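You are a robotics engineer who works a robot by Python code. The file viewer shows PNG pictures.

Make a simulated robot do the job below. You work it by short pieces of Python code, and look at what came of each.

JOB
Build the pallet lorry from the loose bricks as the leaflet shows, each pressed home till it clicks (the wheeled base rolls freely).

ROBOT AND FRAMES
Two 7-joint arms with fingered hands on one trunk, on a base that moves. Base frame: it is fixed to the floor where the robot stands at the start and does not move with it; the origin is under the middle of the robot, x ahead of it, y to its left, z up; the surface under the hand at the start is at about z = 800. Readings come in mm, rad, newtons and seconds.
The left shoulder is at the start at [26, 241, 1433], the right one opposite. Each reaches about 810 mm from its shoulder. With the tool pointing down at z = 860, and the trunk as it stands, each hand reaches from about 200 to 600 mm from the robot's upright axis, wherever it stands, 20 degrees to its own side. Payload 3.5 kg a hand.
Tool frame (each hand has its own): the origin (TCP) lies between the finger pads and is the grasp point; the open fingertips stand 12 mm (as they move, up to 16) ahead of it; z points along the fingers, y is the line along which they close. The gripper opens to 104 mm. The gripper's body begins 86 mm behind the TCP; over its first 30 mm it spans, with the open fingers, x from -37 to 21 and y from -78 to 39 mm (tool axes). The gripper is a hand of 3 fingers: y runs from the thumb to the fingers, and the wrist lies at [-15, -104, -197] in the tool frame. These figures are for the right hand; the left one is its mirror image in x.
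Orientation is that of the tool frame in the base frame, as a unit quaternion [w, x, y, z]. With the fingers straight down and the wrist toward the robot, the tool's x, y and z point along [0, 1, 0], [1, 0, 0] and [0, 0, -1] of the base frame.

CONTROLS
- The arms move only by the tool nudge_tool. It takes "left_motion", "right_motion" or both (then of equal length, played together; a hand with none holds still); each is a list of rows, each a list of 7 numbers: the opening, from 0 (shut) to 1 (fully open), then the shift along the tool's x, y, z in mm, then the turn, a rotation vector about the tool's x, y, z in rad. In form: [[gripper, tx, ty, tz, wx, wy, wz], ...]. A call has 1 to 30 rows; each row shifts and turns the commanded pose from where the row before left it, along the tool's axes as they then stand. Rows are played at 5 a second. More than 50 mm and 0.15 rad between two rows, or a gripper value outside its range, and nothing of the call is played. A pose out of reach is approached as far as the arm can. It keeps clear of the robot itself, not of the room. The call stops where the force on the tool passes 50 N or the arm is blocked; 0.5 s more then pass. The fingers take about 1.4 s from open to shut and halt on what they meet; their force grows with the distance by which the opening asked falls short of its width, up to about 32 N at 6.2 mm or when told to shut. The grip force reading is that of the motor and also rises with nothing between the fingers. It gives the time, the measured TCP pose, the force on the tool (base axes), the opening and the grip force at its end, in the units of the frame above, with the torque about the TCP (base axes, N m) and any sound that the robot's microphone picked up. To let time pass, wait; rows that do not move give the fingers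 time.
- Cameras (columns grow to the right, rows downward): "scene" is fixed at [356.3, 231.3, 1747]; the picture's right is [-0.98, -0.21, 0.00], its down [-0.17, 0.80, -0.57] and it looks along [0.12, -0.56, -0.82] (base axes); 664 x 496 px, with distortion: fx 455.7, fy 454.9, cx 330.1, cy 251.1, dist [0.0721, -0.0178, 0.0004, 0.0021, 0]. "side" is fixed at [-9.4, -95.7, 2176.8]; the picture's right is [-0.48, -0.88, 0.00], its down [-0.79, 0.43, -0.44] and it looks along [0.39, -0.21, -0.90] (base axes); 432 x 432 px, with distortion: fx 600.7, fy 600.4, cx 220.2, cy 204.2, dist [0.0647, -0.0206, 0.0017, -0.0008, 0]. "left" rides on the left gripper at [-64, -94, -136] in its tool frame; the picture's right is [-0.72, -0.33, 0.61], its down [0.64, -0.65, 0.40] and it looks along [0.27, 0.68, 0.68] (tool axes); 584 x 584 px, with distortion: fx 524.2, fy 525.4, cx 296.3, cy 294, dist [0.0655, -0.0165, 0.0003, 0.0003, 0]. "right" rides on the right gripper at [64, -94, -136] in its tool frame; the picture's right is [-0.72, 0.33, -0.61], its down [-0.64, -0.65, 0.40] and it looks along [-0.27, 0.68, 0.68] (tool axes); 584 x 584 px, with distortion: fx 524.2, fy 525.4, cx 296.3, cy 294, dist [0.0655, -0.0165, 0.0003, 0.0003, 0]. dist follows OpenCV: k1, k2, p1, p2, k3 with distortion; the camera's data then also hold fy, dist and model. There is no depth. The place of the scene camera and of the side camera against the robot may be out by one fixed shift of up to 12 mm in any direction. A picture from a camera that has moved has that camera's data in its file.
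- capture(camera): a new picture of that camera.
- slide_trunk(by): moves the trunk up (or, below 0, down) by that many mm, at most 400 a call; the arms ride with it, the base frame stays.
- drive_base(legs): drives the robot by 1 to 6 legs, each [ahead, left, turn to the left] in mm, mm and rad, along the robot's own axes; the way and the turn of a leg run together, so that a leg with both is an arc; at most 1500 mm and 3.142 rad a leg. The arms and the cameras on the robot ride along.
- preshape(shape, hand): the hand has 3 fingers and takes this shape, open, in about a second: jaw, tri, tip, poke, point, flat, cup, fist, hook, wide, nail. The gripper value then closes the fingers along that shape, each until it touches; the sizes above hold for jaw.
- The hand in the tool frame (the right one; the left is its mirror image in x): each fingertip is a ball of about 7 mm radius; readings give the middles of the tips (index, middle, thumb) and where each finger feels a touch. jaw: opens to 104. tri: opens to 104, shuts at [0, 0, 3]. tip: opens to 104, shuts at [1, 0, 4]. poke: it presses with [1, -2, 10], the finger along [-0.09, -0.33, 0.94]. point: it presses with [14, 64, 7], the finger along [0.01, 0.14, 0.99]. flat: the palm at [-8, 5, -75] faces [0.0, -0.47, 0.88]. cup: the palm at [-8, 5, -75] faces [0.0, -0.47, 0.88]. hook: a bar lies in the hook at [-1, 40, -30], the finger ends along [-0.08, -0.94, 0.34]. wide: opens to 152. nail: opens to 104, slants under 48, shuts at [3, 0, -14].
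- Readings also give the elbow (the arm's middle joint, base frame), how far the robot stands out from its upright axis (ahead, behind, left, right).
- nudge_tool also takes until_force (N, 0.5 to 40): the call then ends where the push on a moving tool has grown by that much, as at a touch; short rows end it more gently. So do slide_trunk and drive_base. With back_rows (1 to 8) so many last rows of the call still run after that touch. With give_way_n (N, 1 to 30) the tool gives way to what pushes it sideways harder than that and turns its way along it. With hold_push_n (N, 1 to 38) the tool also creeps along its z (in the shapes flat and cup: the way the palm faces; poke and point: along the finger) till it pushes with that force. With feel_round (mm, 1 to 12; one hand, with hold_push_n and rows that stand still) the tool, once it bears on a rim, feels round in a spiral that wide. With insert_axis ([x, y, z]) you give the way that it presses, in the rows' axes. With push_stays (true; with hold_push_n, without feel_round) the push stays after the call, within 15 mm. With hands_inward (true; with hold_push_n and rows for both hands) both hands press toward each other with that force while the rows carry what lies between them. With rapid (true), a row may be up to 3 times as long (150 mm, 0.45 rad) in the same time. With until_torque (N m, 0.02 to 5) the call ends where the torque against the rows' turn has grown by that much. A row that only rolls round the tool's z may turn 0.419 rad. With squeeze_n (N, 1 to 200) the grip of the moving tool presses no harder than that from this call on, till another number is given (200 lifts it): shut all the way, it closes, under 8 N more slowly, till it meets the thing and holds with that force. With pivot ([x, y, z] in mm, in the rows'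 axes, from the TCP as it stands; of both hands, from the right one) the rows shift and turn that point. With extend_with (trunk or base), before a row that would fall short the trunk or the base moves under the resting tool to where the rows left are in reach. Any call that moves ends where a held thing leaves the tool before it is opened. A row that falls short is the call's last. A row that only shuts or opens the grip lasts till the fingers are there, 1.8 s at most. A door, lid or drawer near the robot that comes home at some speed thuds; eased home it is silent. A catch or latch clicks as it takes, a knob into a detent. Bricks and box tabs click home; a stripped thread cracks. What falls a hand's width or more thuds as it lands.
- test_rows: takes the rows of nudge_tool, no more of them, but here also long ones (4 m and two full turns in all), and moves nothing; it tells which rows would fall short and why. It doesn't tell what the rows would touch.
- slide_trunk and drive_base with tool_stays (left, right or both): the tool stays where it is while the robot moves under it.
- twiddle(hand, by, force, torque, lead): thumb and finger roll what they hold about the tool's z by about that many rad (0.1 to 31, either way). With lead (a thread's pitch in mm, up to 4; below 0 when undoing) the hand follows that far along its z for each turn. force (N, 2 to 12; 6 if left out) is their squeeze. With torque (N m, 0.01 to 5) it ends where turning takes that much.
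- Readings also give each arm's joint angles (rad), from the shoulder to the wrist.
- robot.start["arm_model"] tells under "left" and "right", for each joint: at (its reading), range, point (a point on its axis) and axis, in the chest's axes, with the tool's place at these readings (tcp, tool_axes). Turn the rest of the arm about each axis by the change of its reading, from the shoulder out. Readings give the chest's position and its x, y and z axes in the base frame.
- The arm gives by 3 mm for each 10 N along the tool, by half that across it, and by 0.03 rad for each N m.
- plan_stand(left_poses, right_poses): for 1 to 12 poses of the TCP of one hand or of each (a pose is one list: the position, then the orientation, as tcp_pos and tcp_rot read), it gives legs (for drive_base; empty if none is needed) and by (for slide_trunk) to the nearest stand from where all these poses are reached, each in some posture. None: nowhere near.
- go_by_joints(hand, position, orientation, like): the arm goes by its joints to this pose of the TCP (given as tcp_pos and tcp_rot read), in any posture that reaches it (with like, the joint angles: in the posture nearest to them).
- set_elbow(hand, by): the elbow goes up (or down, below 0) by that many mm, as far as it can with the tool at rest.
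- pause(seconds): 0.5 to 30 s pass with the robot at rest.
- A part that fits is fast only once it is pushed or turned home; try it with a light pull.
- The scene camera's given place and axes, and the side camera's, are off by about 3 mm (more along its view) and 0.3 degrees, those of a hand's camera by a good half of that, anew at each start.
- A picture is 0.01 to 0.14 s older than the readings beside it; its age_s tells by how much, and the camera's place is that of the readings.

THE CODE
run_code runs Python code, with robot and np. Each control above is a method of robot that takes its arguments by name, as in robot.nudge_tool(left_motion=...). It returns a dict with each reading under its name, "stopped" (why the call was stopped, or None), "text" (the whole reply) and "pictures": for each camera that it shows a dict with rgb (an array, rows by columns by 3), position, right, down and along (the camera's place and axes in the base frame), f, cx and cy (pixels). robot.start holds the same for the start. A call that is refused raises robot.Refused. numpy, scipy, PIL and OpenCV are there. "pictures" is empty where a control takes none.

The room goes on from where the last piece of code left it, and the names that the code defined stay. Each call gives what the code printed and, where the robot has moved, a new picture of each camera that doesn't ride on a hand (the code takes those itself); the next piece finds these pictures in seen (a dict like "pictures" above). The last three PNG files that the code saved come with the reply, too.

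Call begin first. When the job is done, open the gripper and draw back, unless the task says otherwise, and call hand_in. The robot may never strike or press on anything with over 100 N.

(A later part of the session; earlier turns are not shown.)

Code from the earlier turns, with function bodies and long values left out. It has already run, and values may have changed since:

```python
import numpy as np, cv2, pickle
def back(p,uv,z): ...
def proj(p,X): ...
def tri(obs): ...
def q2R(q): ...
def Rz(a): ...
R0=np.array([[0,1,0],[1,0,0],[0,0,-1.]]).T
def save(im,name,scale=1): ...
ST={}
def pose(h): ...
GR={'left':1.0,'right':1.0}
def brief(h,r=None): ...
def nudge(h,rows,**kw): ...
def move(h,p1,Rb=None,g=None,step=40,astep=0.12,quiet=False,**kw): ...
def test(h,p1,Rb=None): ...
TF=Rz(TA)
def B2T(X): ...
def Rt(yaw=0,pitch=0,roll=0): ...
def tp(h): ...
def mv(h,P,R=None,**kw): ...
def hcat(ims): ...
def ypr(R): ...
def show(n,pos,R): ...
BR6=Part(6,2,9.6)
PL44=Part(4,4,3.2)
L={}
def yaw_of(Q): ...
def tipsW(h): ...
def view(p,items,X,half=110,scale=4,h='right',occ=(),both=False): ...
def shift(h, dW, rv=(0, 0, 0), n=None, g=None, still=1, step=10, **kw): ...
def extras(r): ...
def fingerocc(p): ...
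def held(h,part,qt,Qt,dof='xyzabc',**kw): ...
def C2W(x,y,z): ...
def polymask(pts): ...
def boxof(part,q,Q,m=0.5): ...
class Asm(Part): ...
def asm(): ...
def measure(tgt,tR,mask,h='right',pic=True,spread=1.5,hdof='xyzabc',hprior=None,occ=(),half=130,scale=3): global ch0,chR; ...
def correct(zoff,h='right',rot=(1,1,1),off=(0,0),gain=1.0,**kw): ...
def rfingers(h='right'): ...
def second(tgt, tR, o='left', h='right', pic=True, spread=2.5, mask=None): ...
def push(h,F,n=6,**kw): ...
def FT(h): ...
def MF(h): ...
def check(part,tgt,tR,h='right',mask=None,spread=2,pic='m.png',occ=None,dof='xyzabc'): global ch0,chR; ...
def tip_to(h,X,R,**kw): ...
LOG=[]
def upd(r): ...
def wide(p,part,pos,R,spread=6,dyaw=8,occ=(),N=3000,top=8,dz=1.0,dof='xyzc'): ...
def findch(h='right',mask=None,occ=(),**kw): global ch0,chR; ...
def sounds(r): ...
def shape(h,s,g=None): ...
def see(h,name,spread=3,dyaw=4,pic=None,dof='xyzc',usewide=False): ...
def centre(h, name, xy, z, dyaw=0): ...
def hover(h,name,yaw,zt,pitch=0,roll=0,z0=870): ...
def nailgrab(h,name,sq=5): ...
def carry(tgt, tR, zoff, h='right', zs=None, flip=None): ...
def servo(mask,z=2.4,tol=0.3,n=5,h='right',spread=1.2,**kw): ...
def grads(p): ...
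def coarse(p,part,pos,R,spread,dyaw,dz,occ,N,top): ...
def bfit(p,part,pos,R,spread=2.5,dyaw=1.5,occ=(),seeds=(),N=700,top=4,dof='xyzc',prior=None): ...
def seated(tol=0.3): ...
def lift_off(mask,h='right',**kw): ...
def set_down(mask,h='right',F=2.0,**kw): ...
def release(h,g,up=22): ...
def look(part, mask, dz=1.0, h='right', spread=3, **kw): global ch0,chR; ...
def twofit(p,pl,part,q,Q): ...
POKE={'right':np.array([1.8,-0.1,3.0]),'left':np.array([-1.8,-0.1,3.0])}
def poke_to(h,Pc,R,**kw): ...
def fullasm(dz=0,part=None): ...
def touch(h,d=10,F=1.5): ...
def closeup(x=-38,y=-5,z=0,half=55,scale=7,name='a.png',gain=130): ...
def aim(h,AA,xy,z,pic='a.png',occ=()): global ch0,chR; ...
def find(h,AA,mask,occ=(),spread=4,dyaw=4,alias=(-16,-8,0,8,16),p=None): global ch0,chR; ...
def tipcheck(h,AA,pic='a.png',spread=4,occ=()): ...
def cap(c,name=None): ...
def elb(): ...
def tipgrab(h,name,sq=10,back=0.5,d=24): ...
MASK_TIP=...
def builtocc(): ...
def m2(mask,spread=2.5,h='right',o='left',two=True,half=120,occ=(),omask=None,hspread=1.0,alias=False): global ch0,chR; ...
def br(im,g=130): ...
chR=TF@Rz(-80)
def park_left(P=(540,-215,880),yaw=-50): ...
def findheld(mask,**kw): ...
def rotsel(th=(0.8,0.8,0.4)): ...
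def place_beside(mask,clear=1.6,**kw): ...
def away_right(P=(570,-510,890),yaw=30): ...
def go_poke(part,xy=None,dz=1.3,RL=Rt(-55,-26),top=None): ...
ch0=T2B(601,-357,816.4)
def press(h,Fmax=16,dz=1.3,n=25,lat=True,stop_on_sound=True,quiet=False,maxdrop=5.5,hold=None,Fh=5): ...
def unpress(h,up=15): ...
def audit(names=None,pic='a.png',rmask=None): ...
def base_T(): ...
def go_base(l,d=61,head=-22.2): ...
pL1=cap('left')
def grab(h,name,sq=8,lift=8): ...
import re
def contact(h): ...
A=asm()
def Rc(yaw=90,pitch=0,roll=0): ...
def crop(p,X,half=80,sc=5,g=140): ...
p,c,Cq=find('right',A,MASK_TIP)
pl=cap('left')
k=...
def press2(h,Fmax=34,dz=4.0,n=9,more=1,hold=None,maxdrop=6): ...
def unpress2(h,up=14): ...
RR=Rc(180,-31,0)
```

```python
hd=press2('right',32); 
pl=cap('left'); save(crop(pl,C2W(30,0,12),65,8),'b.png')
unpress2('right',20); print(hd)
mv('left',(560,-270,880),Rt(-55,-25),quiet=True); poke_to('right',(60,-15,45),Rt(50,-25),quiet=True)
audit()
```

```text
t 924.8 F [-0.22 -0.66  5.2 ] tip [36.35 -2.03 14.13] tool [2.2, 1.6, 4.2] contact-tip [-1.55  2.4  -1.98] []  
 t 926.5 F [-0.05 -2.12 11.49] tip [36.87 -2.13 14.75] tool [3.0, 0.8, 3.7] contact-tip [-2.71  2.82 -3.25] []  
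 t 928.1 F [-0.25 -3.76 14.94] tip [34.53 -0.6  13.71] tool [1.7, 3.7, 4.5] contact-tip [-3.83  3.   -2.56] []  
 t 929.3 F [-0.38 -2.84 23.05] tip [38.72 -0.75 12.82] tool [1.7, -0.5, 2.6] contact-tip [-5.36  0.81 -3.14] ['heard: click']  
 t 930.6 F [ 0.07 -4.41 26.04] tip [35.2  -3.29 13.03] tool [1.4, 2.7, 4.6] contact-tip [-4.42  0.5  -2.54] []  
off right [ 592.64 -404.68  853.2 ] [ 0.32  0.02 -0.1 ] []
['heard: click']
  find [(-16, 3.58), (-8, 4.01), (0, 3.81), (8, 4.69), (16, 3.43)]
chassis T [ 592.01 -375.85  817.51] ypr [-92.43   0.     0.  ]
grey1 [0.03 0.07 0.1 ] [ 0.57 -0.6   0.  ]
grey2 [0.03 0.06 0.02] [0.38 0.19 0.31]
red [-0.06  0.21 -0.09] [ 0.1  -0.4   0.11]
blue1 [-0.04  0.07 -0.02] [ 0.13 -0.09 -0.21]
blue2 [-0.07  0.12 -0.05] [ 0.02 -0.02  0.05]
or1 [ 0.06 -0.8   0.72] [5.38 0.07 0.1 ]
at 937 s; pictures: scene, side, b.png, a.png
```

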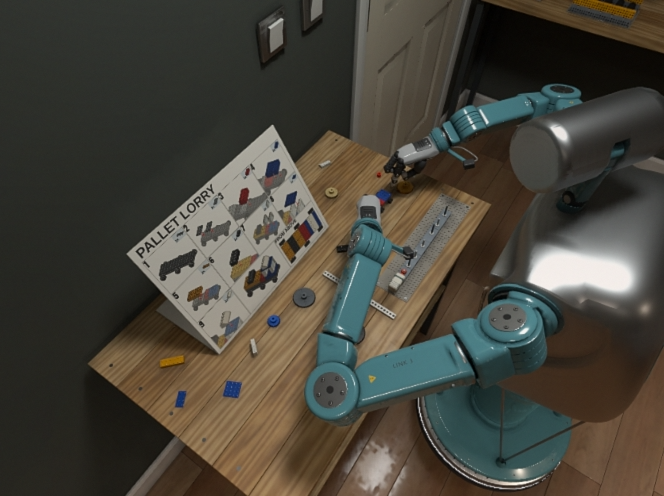

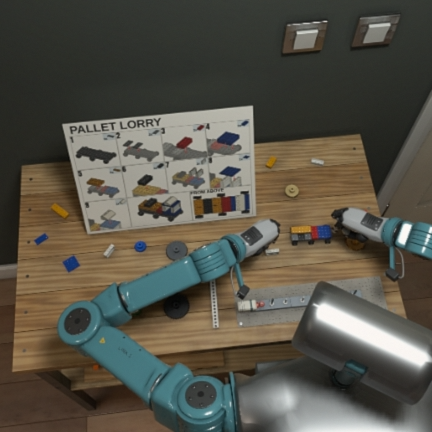

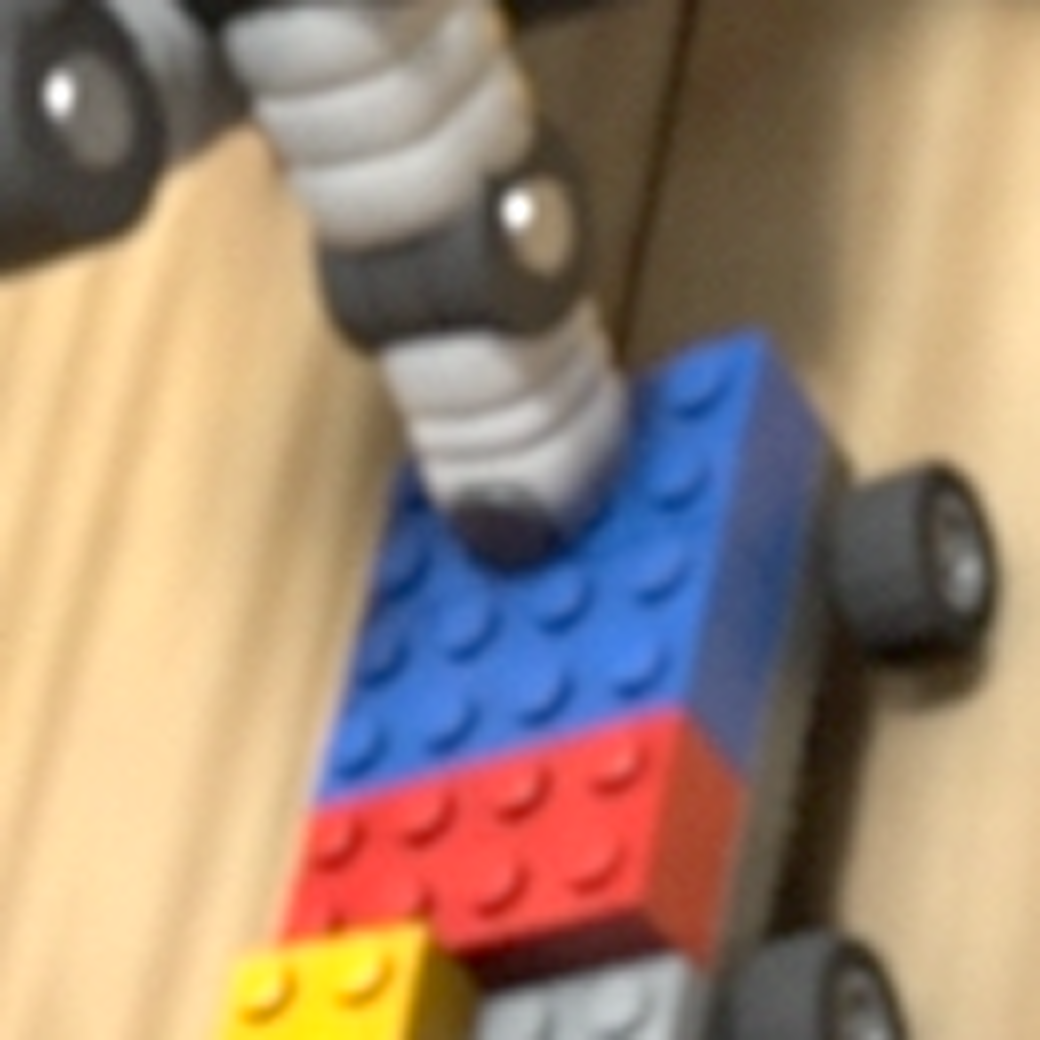

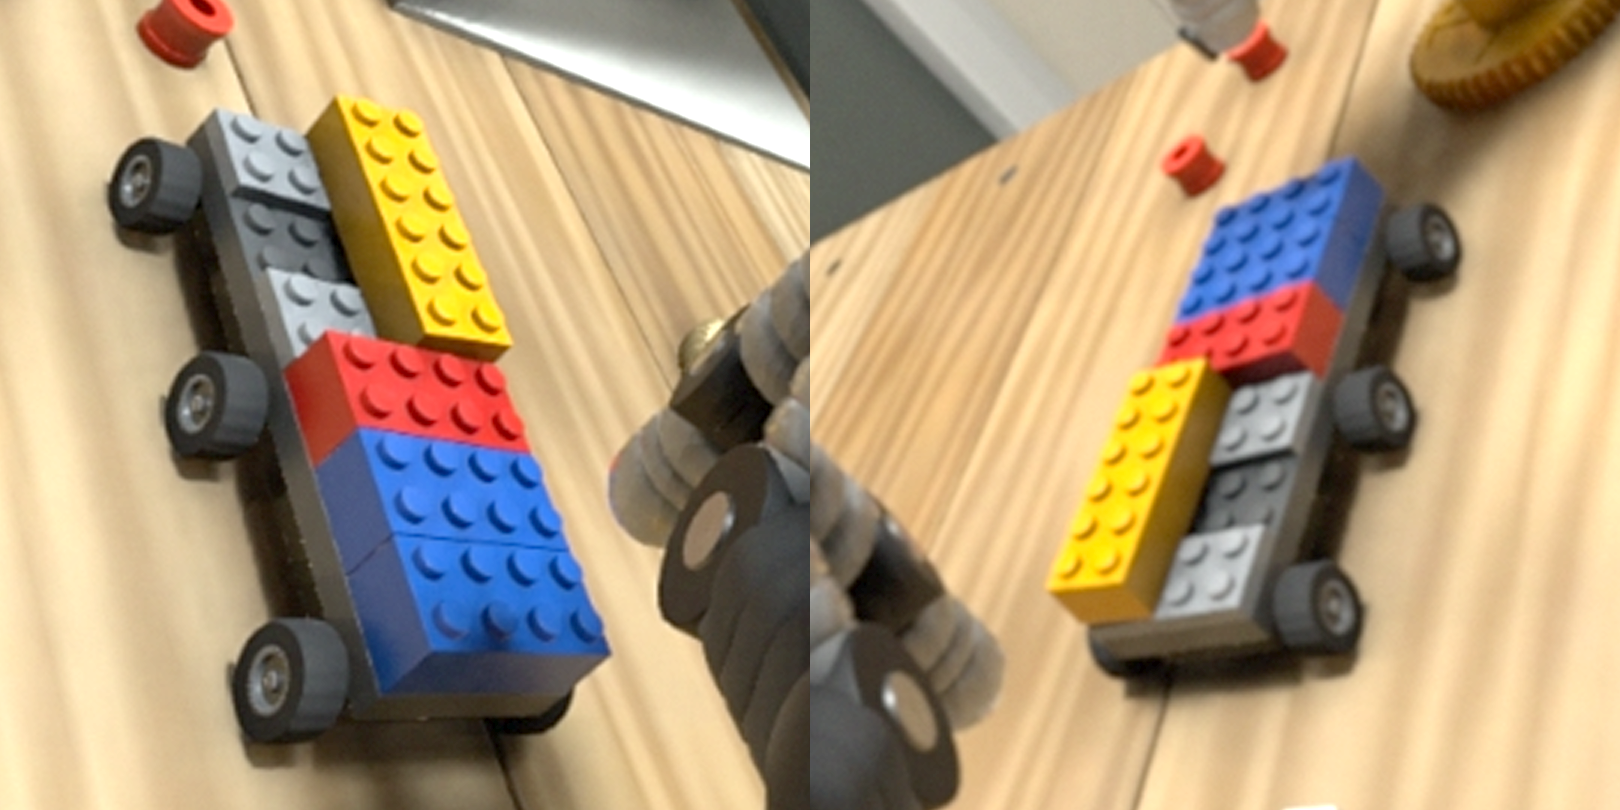

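```python
away_right((570,-520,890),50)
RL=Rc(5,-31,-6)
poke_to('left',(-26,9.5,55),RL,quiet=True); poke_to('left',(-26,9.5,32),RL,step=10,quiet=True); elb()
aim('left',A,(-26,10),26,pic='b.png'); touch('left'); contact('left')
```

```text
elbows [436.2  39.  929. ] [ 338.08 -813.89 1013.2 ]
  find [(-16, 3.48), (-8, 3.49), (0, 4.45), (8, 3.77), (16, 3.83)]
chassis T [ 593.02 -374.18  818.02] ypr [-92.72   0.     0.  ]
left tip in chassis [-23.51   9.02  30.24] reading [-24.04   9.14  29.55]
touch left [ 604.95 -346.73  839.3 ] [[-1.1, -2.4, 7.6], None, None] [] stopped
left tip [-25.18   8.56  21.12] contact [-26.     8.92  15.29]
at 944 s; pictures: scene, side, b.png
```

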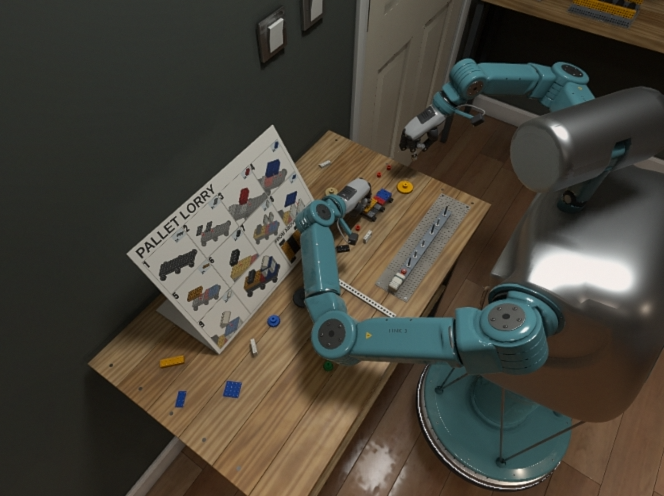

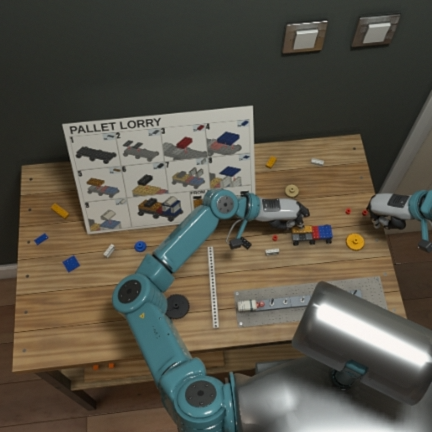

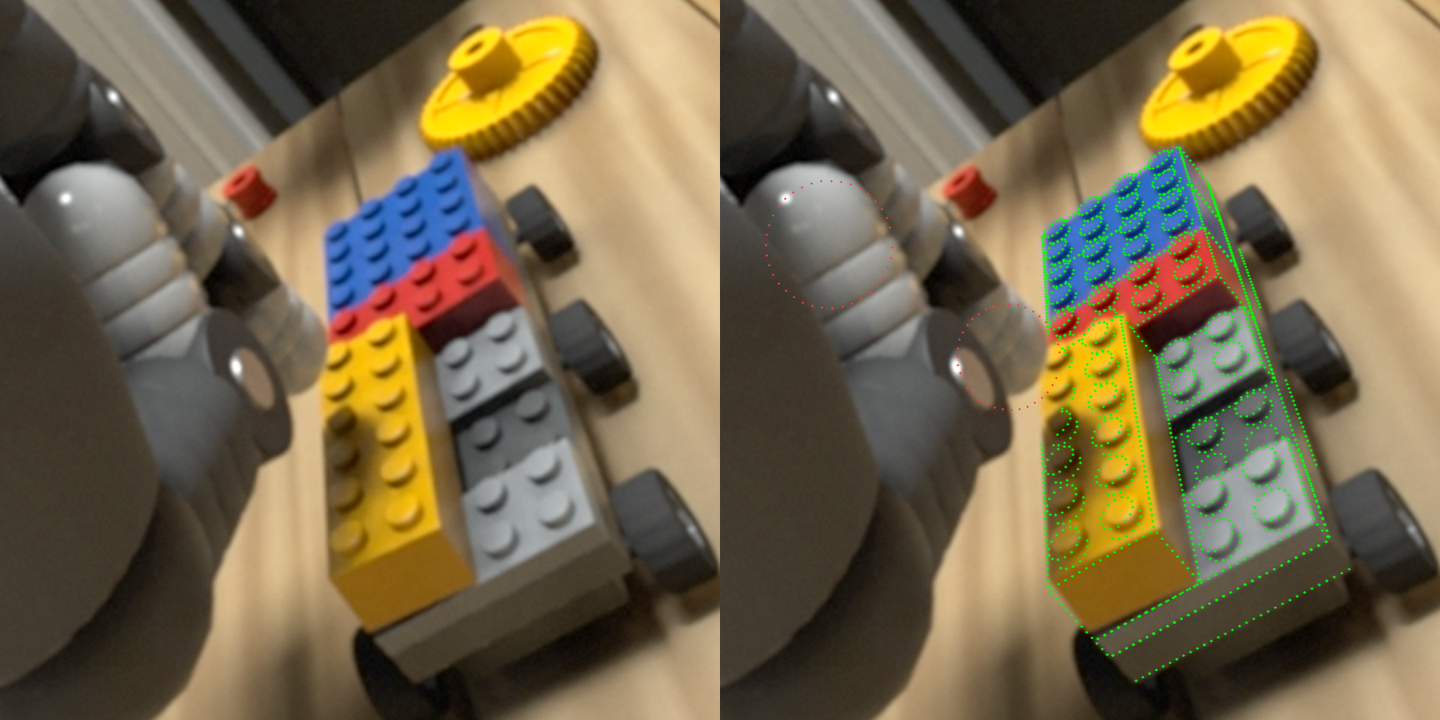

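```python
hd=press2('left',35); unpress2('left',20); print(hd)
mv('left',(560,-280,880),Rt(-55,-25),quiet=True); poke_to('right',(60,-15,45),Rt(50,-25),quiet=True)
audit()
```

```text
t 945.7 F [-0.09 -0.38  5.2 ] tip [-24.58   8.46  21.07] tool [-2.7, 0.1, 2.5] contact-tip [ 1.79  1.74 -4.9 ] []  
 t 947.3 F [ 0.1  -1.74 10.04] tip [-22.25   8.71  19.73] tool [-2.0, 2.9, 4.0] contact-tip [ 2.55  1.13 -4.27] []  
 t 948.8 F [ 0.05  0.73 15.3 ] tip [-27.1    7.98  18.03] tool [-2.9, -2.0, 2.8] contact-tip [ 0.78  1.64 -3.4 ] []  
 t 950.1 F [-0.2  -2.32 18.95] tip [-18.41   8.8   18.57] tool [-1.4, 7.0, 4.7] contact-tip [ 1.88  1.8  -4.38] []  
 t 951.7 F [ 0.12 -0.25 25.39] tip [-27.55   6.96  19.18] tool [-4.5, -2.3, 1.5] contact-tip [ 5.41  1.03 -3.6 ] ['heard: click']  
 t 953.3 F [-0.11 -3.52 31.38] tip [-24.61   7.47  16.37] tool [-1.5, -1.0, 3.6] contact-tip [ 4.33  2.32 -2.93] []  
off left [ 604.37 -349.02  857.5 ] [-0.26  0.11  0.  ] []
['heard: click']
  find [(-16, 3.66), (-8, 4.85), (0, 4.85), (8, 3.85), (16, 3.73)]
chassis T [ 592.36 -372.56  817.71] ypr [-92.53   0.     0.  ]
grey1 [0.06 0.05 0.13] [ 0.67 -0.5  -0.18]
grey2 [0.03 0.07 0.03] [0.44 0.21 0.03]
red [-0.06  0.15 -0.04] [ 0.17 -0.4   0.2 ]
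blue1 [-0.01  0.01  0.03] [ 0.16 -0.06 -0.26]
blue2 [0.01 0.04 0.04] [ 0.15 -0.53  0.19]
or1 [-0.   -0.01  0.01] [ 0.46 -0.08 -0.04]
at 959 s; pictures: scene, side, a.png
```

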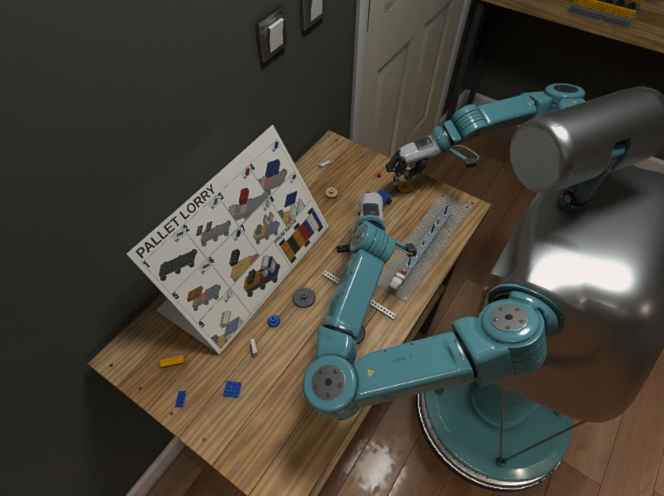

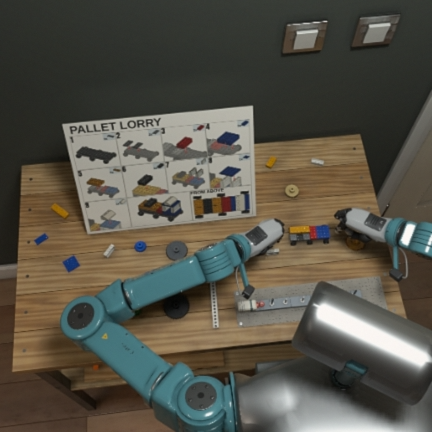

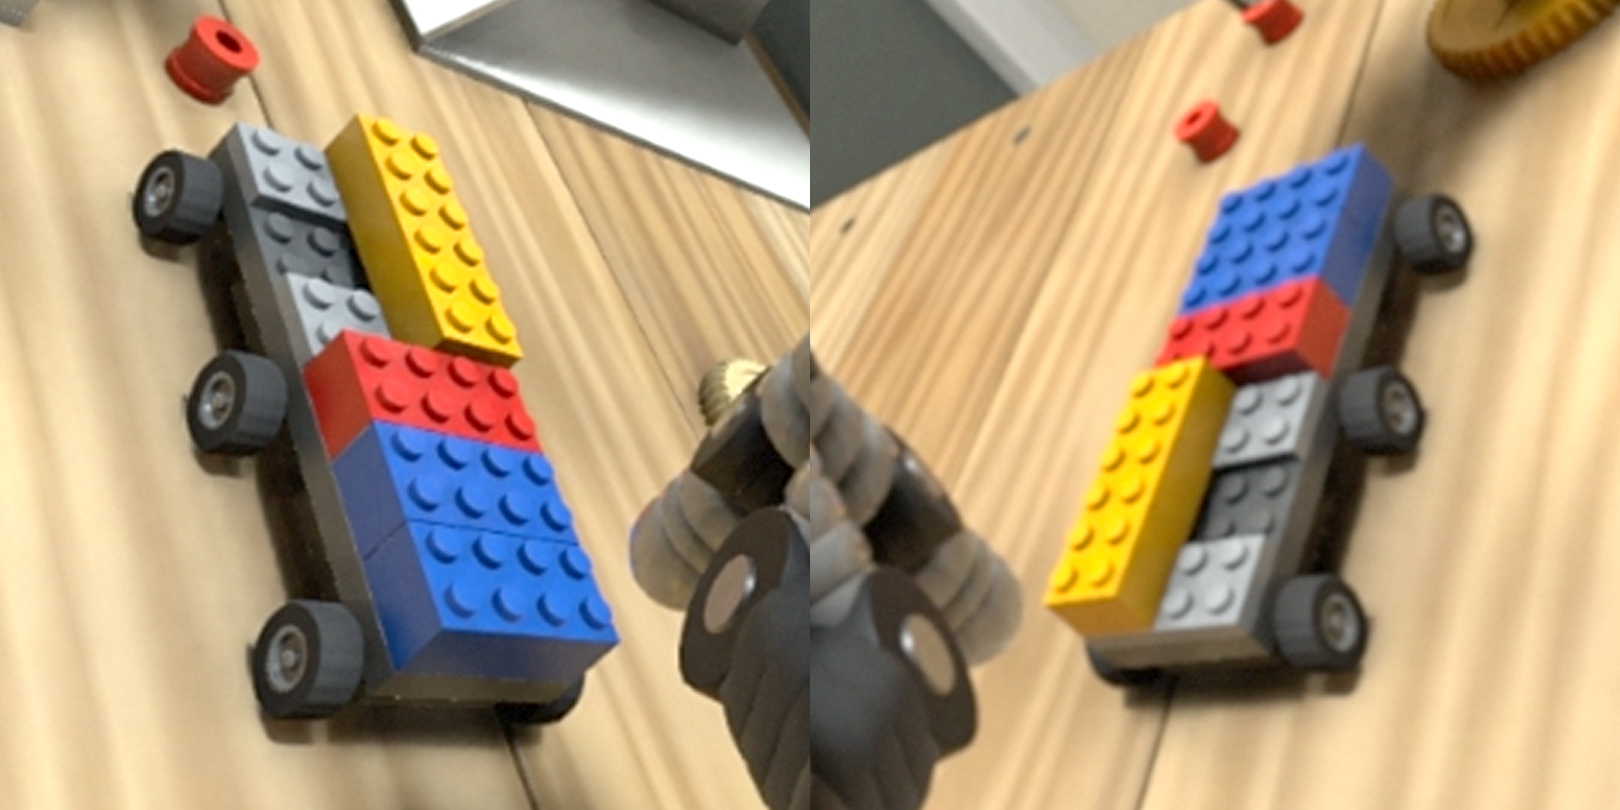

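```python
def hands_up():
    for h,dl,y in (('right',-170,40),('left',170,-40)):
        t=tp(h); mv(h,(t[0],t[1],max(930,t[2])),None,quiet=True); mv(h,(510,base_T()[0][1]+dl,965),Rt(y,0),quiet=True)
hands_up(); go_base(190); elb()
ps=cap('scene'); pd=cap('side')
print('bottom-left',B2T(back(pL1,(521/1.3,401/1.3),800)),B2T(back(ps,(219,352),800)))
print('top-left',tri([(pL1,(77/1.3,90/1.3)),(ps,(127,254))]))
X=tri([(pL1,(77/1.3,90/1.3)),(ps,(127,254))]); X=X[0] if isinstance(X,tuple) else X; print(B2T(X))
print('A',B2T(back(ps,(172,361),806)),B2T(back(pd,(60,210.5),806)))
shape('right','nail',0.46)
mv('right',(600,200,930),Rt(42,0),quiet=True); elb()
p=cap('right'); save(br(p['rgb']),'a.png',1.5)
```

```text
base (array([ 54.21, 191.91]), np.float64(-21.829691994484364)) None [] hands [509.29 362.5  964.8 ] [509.75  23.12 964.5 ]
elbows [ 344.46  684.6  1063.9 ] [ 358.53 -296.84 1044.3 ]
bottom-left [661.16 168.48 800.  ] [664.92 162.74 800.  ]
top-left (array([ 812.44, -147.87, 1067.11]), [array([ 0.7, -1.6]), array([-0.5,  0.5])])
[ 808.09  170.06 1067.11]
A [731.06 234.75 806.  ] [721.5  237.19 806.  ]
elbows [ 345.05  683.44 1063.1 ] [ 465.9  -137.78 1032.2 ]
at 972 s; pictures: scene, side, a.png
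```

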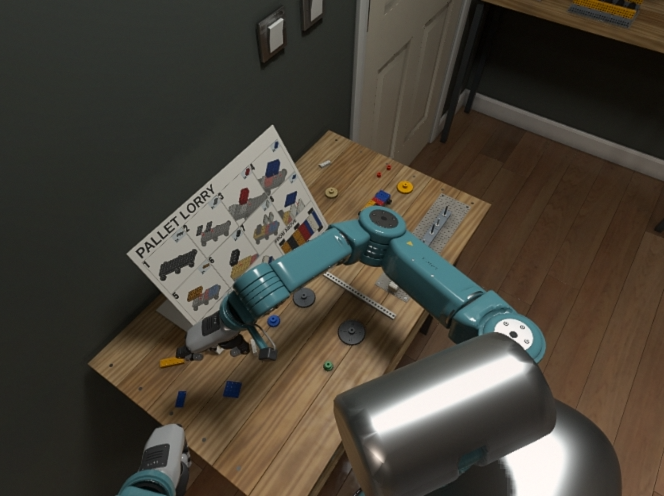

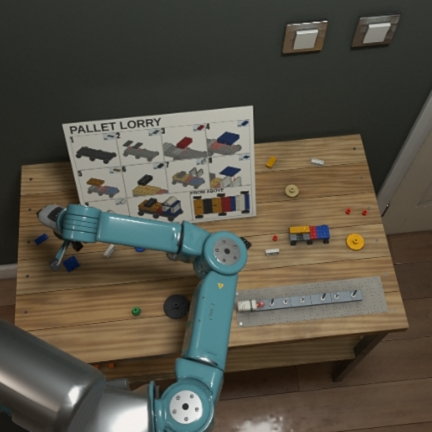

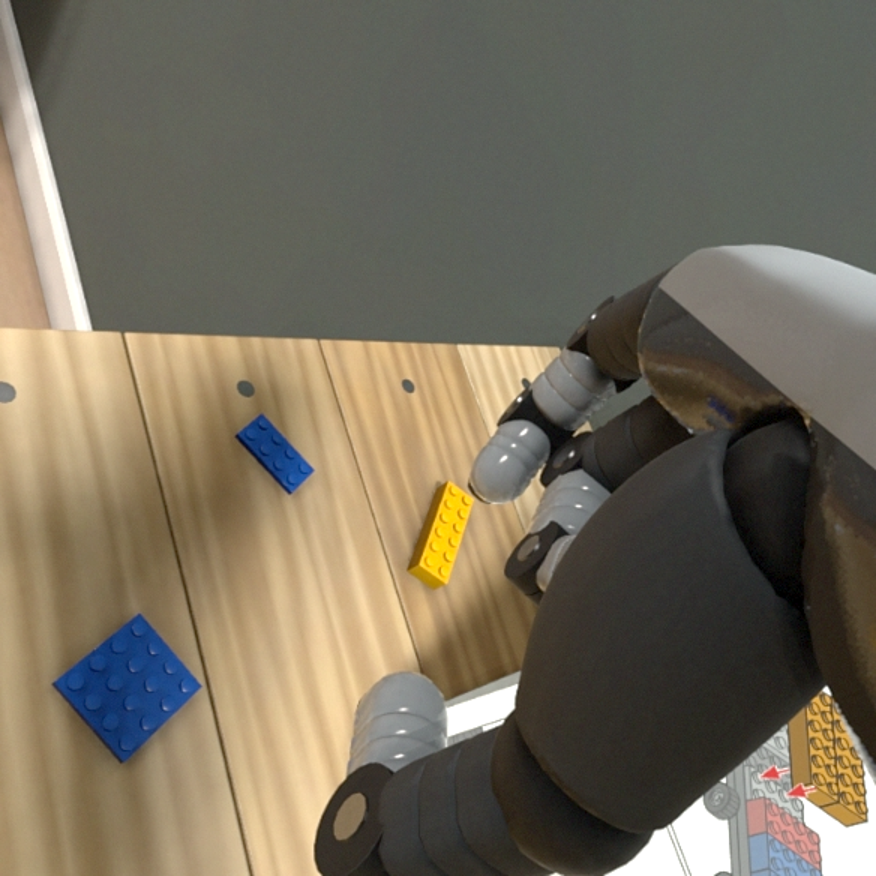

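```python
P=back(p,(441/1.5,533/1.5),809.4); print(B2T(P)); L['oA']=(BR6,P,TF@Rz(42))
see('right','oA',spread=4,dyaw=8,usewide=True,dof='xyc')
q,Q=wide(p,PL44,back(p,(128/1.5,686/1.5),803),TF@Rz(25),spread=3,dyaw=45,dz=0.3); show('pl44',q,Q); L['pl44']=(PL44,q,Q)
hover('right','oA',yaw_of(L['oA'][2]),845,z0=920); elb()
mv('left',(600,400,900),Rt(-60,-25),quiet=True)
see('right','oA',spread=3,pic='b.png')
save(br(cap('left')['rgb']),'a.png',1.5)
```

```text
[721.05 235.62 809.4 ]
  wide [4.58 4.58 4.58 4.58 4.58 4.58 4.58 4.58]
oA [725.33 236.65 809.35] yaw 47.1 tool yaw 41.9 in tool [-55.8  120.87 118.89] tips [  1.   31.5 -14.2] [ -0.9 -30.8 -13.7] score 4.58
  wide [3.19 3.19 3.19 3.19 3.19 3.19 3.19 3.19]
pl44 T [582.99 208.75 801.88] ypr [27.66  0.    0.  ]
right t 974.6 pos [761.5 -54.3 846. ] F [-0.4, -0.3, -0.2] T [0.03, 0.02, -0.02] w 48.7 gf 0.1 stop None
   err [0.52 0.65 1.  ] [-0.25  0.03  0.25]
elbows [ 345.11  684.87 1062.  ] [ 478.31  -54.41 1002.2 ]
oA [725.33 236.69 809.9 ] yaw 47.2 tool yaw 47.2 in tool [-0.36 -0.6  36.4 ] tips [  1.   31.5 -14.2] [ -0.9 -30.8 -13.7] score 3.34
at 976 s; pictures: scene, side, b.png, a.png
```

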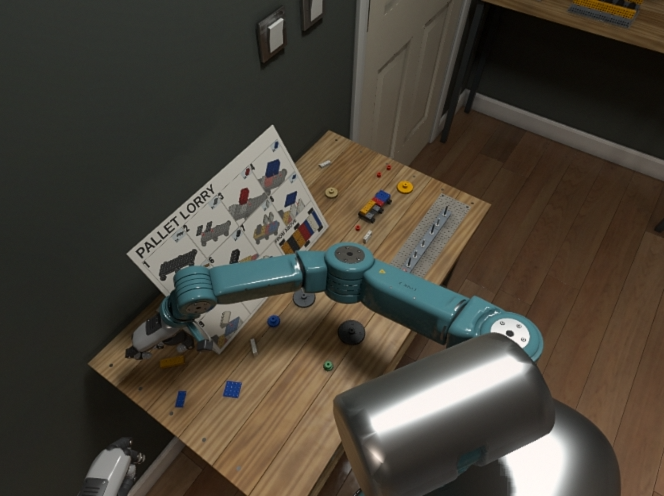

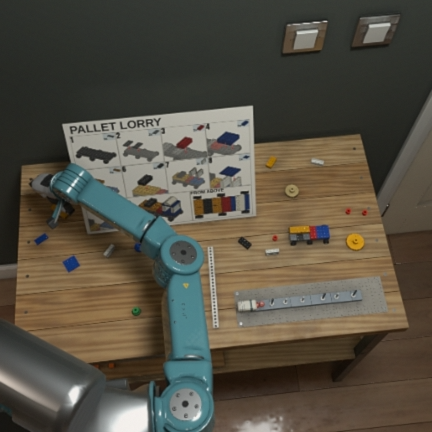

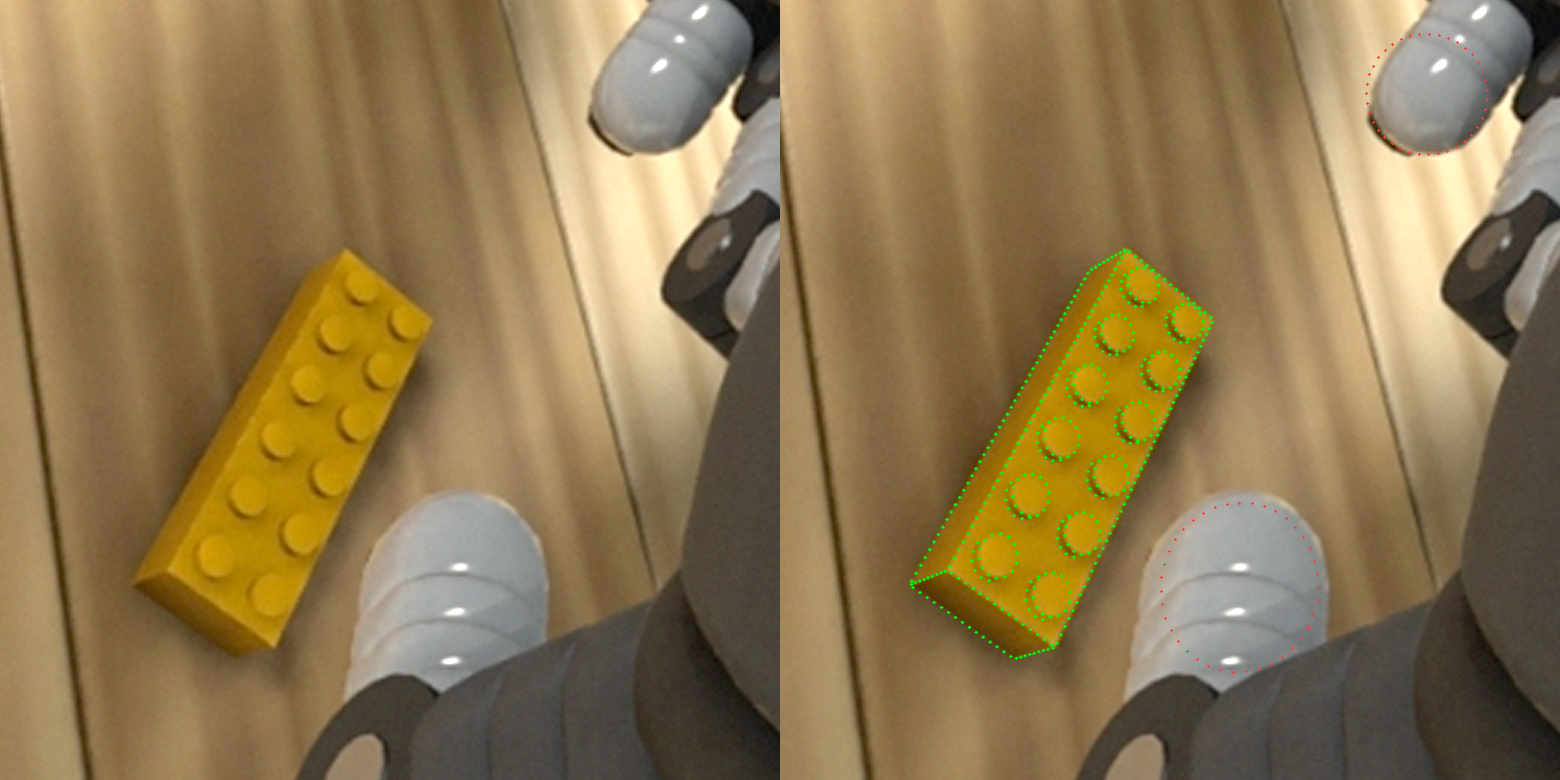

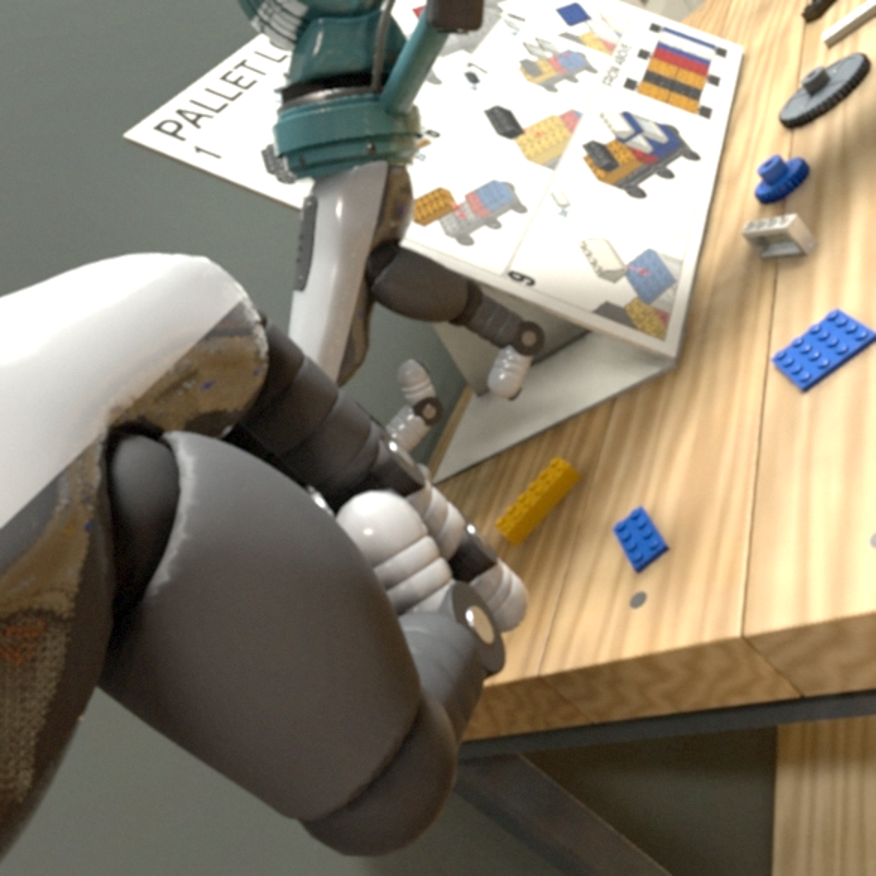

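```python
pl0=cap('left')
part,q,Q=L['oA']; t,R=pose('right')
r=shift('right',q-R@np.array([-0.8,-0.5,2])-t,step=4,until_force=2); print(r['stopped'])
see('right','oA',spread=2)
if not r['stopped']:
    centre('right','oA',(-0.8,-0.5),-3); see('right','oA',spread=2)
    part,q,Q=L['oA']; t,R=pose('right'); print('height',B2T(t))
    r=shift('right',[0,0,800.1-t[2]],n=8,still=1,until_force=2); brief('right'); print(ST.get('right_touch'))
    see('right','oA',spread=1.5)
pl=cap('left'); save(hcat([br(pl0['rgb']),br(pl['rgb'])]),'b.png',1.3)
```

```text
None
oA [728.07 236.67 810.42] yaw 47.2 tool yaw 47.2 in tool [-0.22 -0.85  1.88] tips [  1.   31.5 -14.2] [ -0.9 -30.8 -13.7] score 3.27
oA [725.69 237.96 810.37] yaw 47.3 tool yaw 47.2 in tool [-1.48 -0.35 -2.56] tips [  1.   31.5 -14.2] [ -0.9 -30.8 -13.7] score 3.28
height [724.85 239.21 807.8 ]
right t 980.2 pos [762.5 -52.8 806.3] F [0.1, 0.8, -0.1] T [0.0, 0.01, 0.03] w 48.7 gf 0.0 stop stopped in row 4 (right hand): the force on the tool changed by as much as was asked; the commanded pose now lies on the row's line, as far along as the tool got
None
oA [727.04 237.43 811.01] yaw 47.2 tool yaw 47.1 in tool [-2.06 -0.54 -4.7 ] tips [  1.   31.5 -14.2] [ -0.9 -30.8 -13.7] score 3.19
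at 980 s; pictures: scene, side, b.png
```

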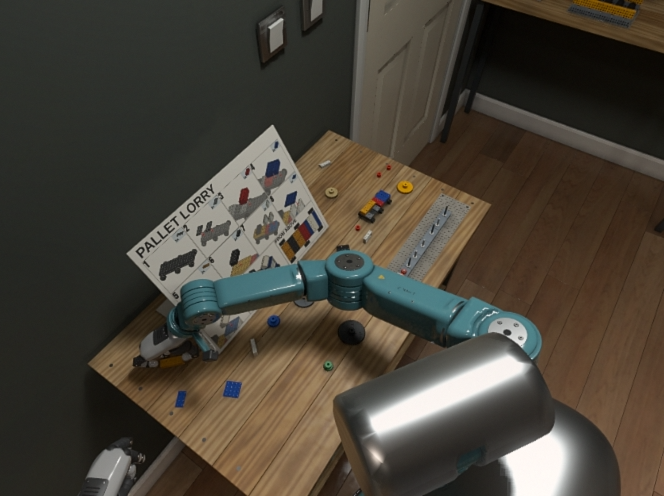

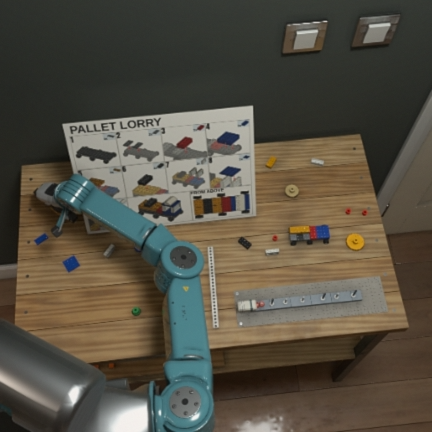

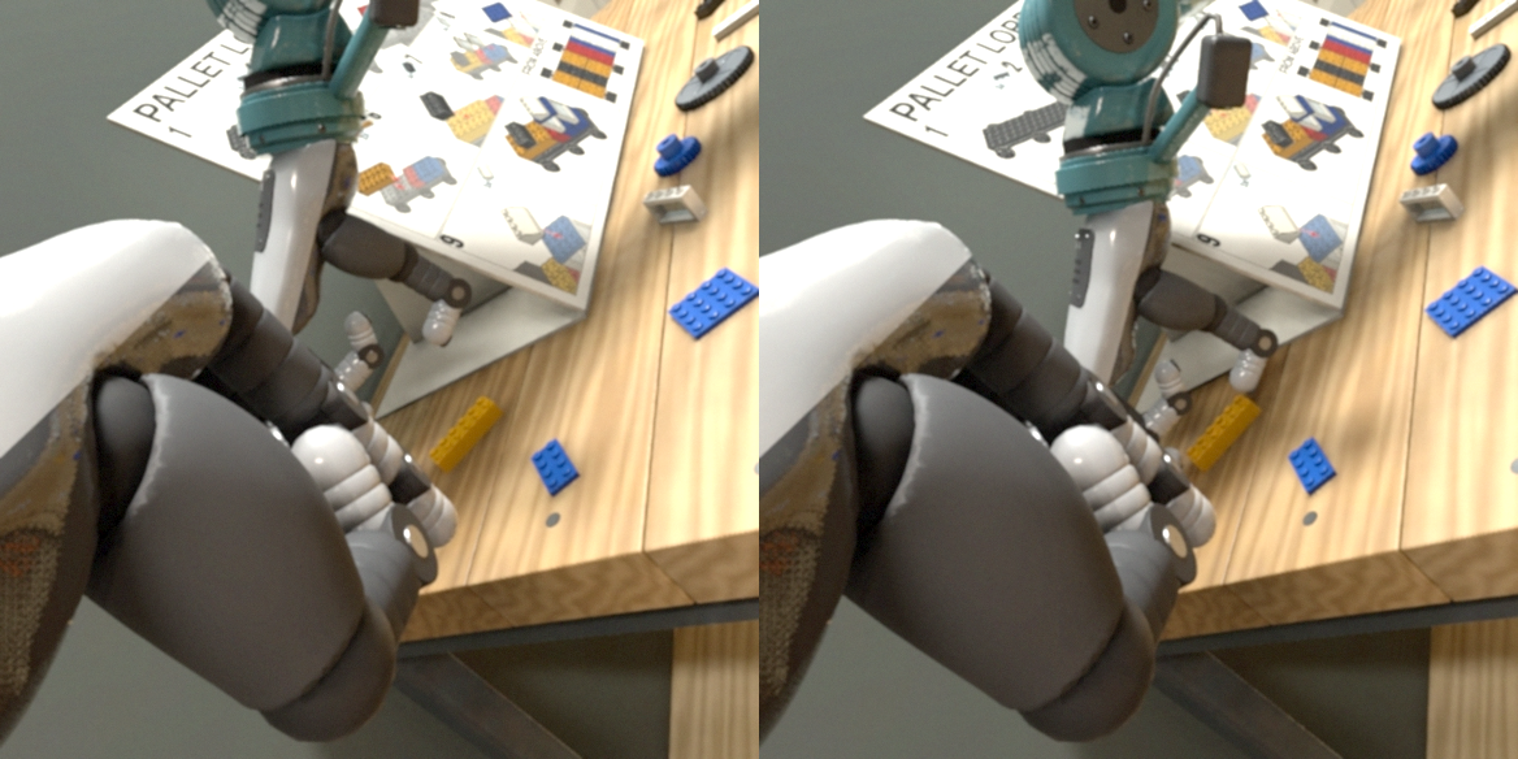

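```python
print(LOG[-1][:900])
part,q,Q=L['oA']; t,R=pose('right')
shift('right',R@np.array([-1.0,0,0]),n=2,still=3); print(MF('right'))
see('right','oA',spread=1.5,pic='a.png')
```

```text
t: 980.2
left_tcp_pos: [704.9, 143.0, 899.6]
left_tcp_rot: [0.216, 0.974, 0.065, 0.015]
left_ft_force: [0.2, -0.3, -0.2]
left_wrist_torque: [0.02, 0.0, 0.0]
left_grip_width: 0.0
left_grip_force: 0.0
left_shape: poke
left_fingertips: [[-2.8, 0.2, 2.8], [9.0, -3.7, -47.1], [-5.8, -3.3, -40.6]]
left_joint angles: [1.365, 1.25, -1.038, 1.967, 1.99, -0.71, -0.609]
left_elbow: [536.0, 551.8, 1004.3]
right_tcp_pos: [762.5, -52.8, 806.3]
right_tcp_rot: [0.003, 0.538, 0.843, 0.0]
right_ft_force: [0.1, 0.8, -0.1]
right_wrist_torque: [0.0, 0.01, 0.03]
right_grip_width: 48.7
right_grip_force: 0.0
right_shape: nail
right_fingertips: [[1.0, 31.5, -14.2], [-9.7, -4.4, -46.9], [-0.9, -30.8, -13.7]]
right_joint angles: [1.597, 0.105, -1.267, 1.084, 1.14, -1.042, 0.113]
right_elbow: [420.9, -229.1, 980.2]
right joints allow a turn about the tool's z of: [1.571, -0.524]
trunk travel left (down, up): [-149.
[-0.54  0.75  0.35]
oA [727.1  237.47 810.07] yaw 47.3 tool yaw 47.1 in tool [-1.11 -0.37 -4.07] tips [  1.   31.5 -14.2] [ -0.9 -30.8 -13.7] score 3.36
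at 982 s; pictures: scene, side, a.png
```

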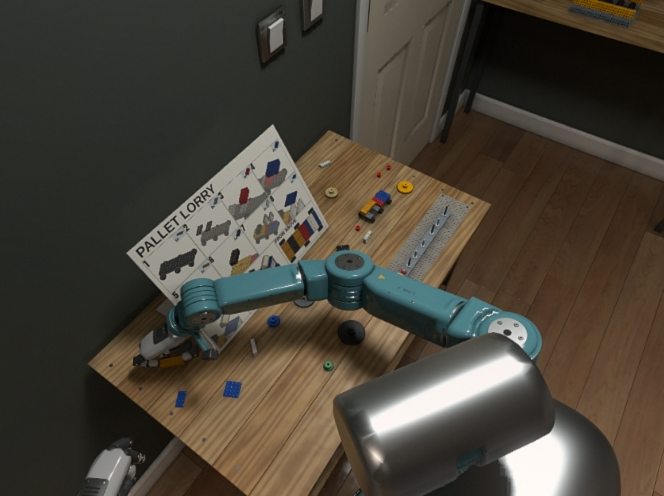

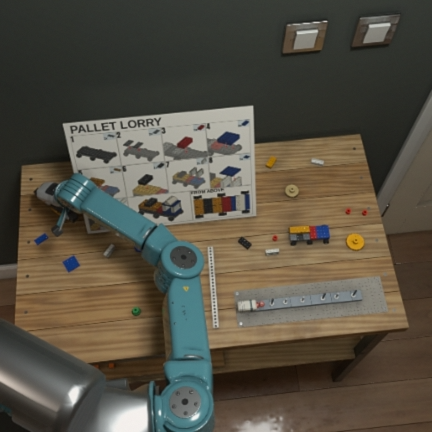

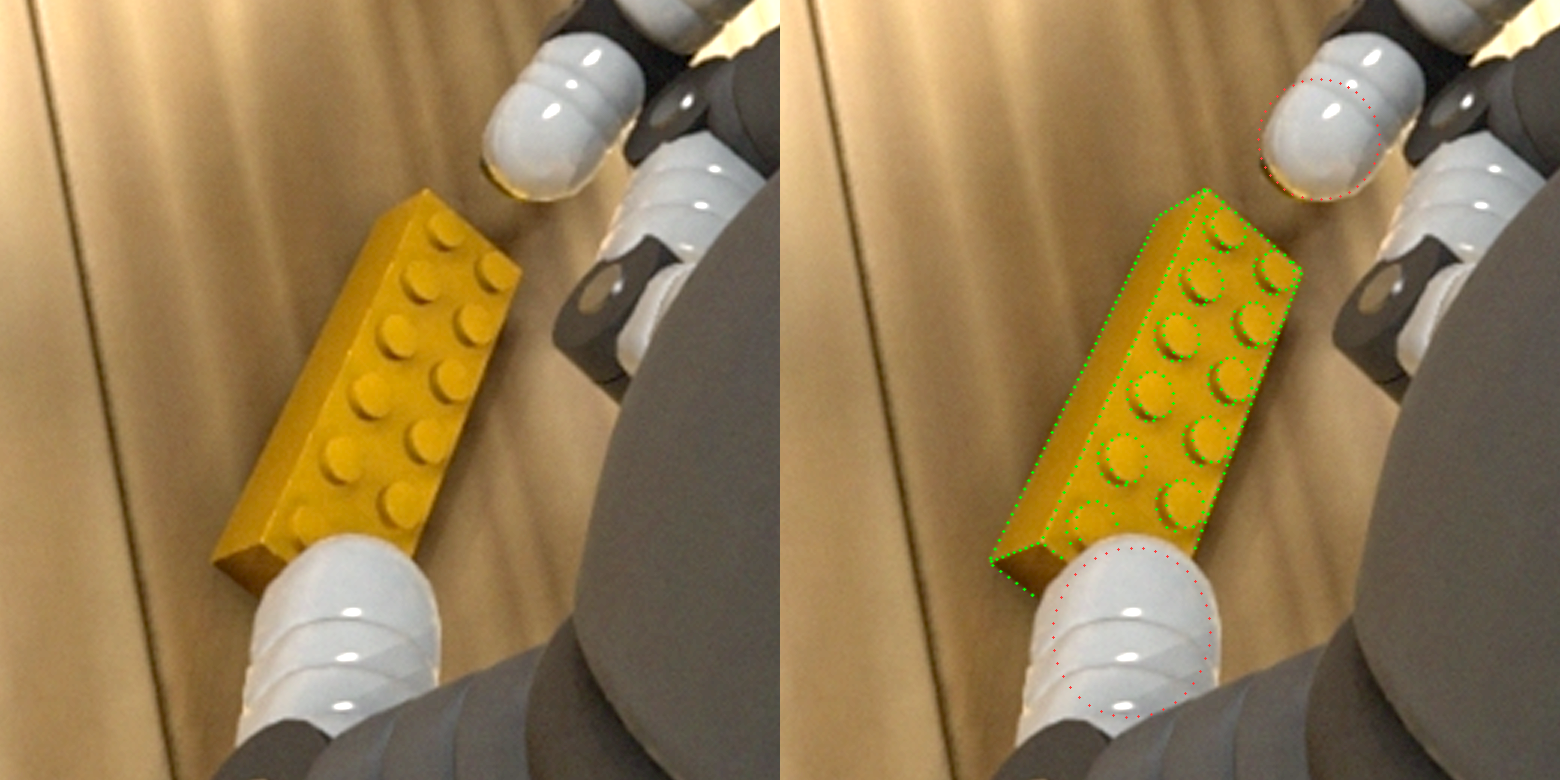

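```python
t,R=pose('right'); shift('right',R@np.array([0,-0.8,0]),n=2,still=1)
for i in range(5):
    z=tp('right')[2]
    if z<800.6: break
    shift('right',[0,0,-min(1.6,z-800.1)],n=2,still=3); F=MF('right'); print(tp('right'),F,ST.get('right_touch'),ST['right_wrist_torque'])
    if np.linalg.norm(F)>1.8 or ST.get('right_touch'): break
see('right','oA',spread=1.5)
```

```text
[724.8 238.  804.2] [-0.77  0.48  1.34] None [-0.21, -0.09, -0.1]
[724.32 237.59 803.4 ] [-0.97  0.49  1.61] None [-0.14, -0.07, -0.06]
oA [725.69 237.3  810.64] yaw 47.4 tool yaw 47.1 in tool [-1.24  0.74 -7.23] tips [  1.   31.5 -14.2] [ -0.9 -30.8 -13.7] score 3.19
at 985 s; pictures: scene, side
```

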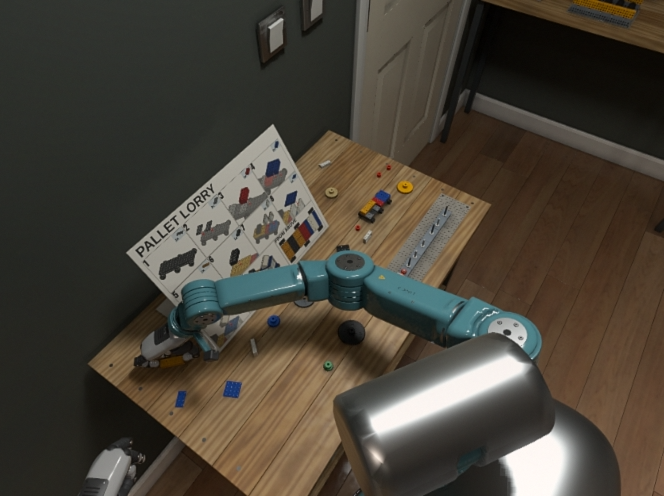

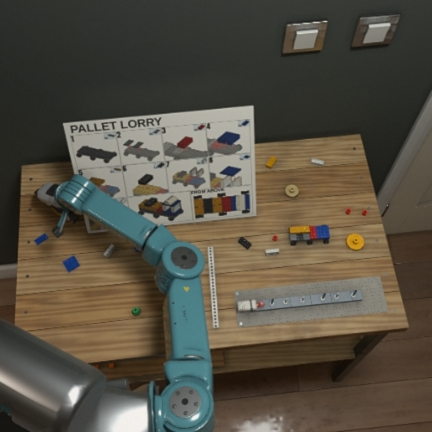

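```python
shift('right',[0,0,8],step=4); print(MF('right'))
part,q,Q=L['oA']; q=q.copy(); q[2]=810.0
R1=Rt(yaw_of(Q),0,-7); print(test('right',q-R1@np.array([-1,0,-9.5]),R1)[:60])
move('right',q-R1@np.array([-1,0,-9.5])+[0,0,10],R1,step=4,astep=0.04,quiet=True)
see('right','oA',spread=2)
pl=cap('left')
for n,pp in (('before',pl0),('now',pl)):
    g=pp['rgb'].astype(np.float32).mean(2).astype(np.float32); out=[]
    for uv in [(82,90),(450,241)]:
        c=cv2.cornerSubPix(g,np.array([[uv]],np.float32),(6,6),(-1,-1),(3,30,0.01))[0,0]; out.append(c)
    print(n,out,B2T(back(pp,out[1],800)),B2T(back(pp,out[0],1067)))
```

```text
[-0.09 -1.11  0.4 ]
every row is in reach
right fingertips at the last pose, as 
oA [726.39 236.48 809.63] yaw 47.3 tool yaw 47.1 in tool [ 0.81  0.72 -0.43] tips [  1.   31.5 -14.2] [ -0.9 -30.8 -13.7] score 3.18
before [array([81.47, 89.97], dtype=float32), array([450.29, 237.93], dtype=float32)] [659.67 156.34 800.  ] [ 804.17  169.89 1067.  ]
now [array([79.65, 90.1 ], dtype=float32), array([445.96, 237.25], dtype=float32)] [662.41 155.1  800.  ] [ 807.88  167.1  1067.  ]
at 987 s; pictures: scene, side
```

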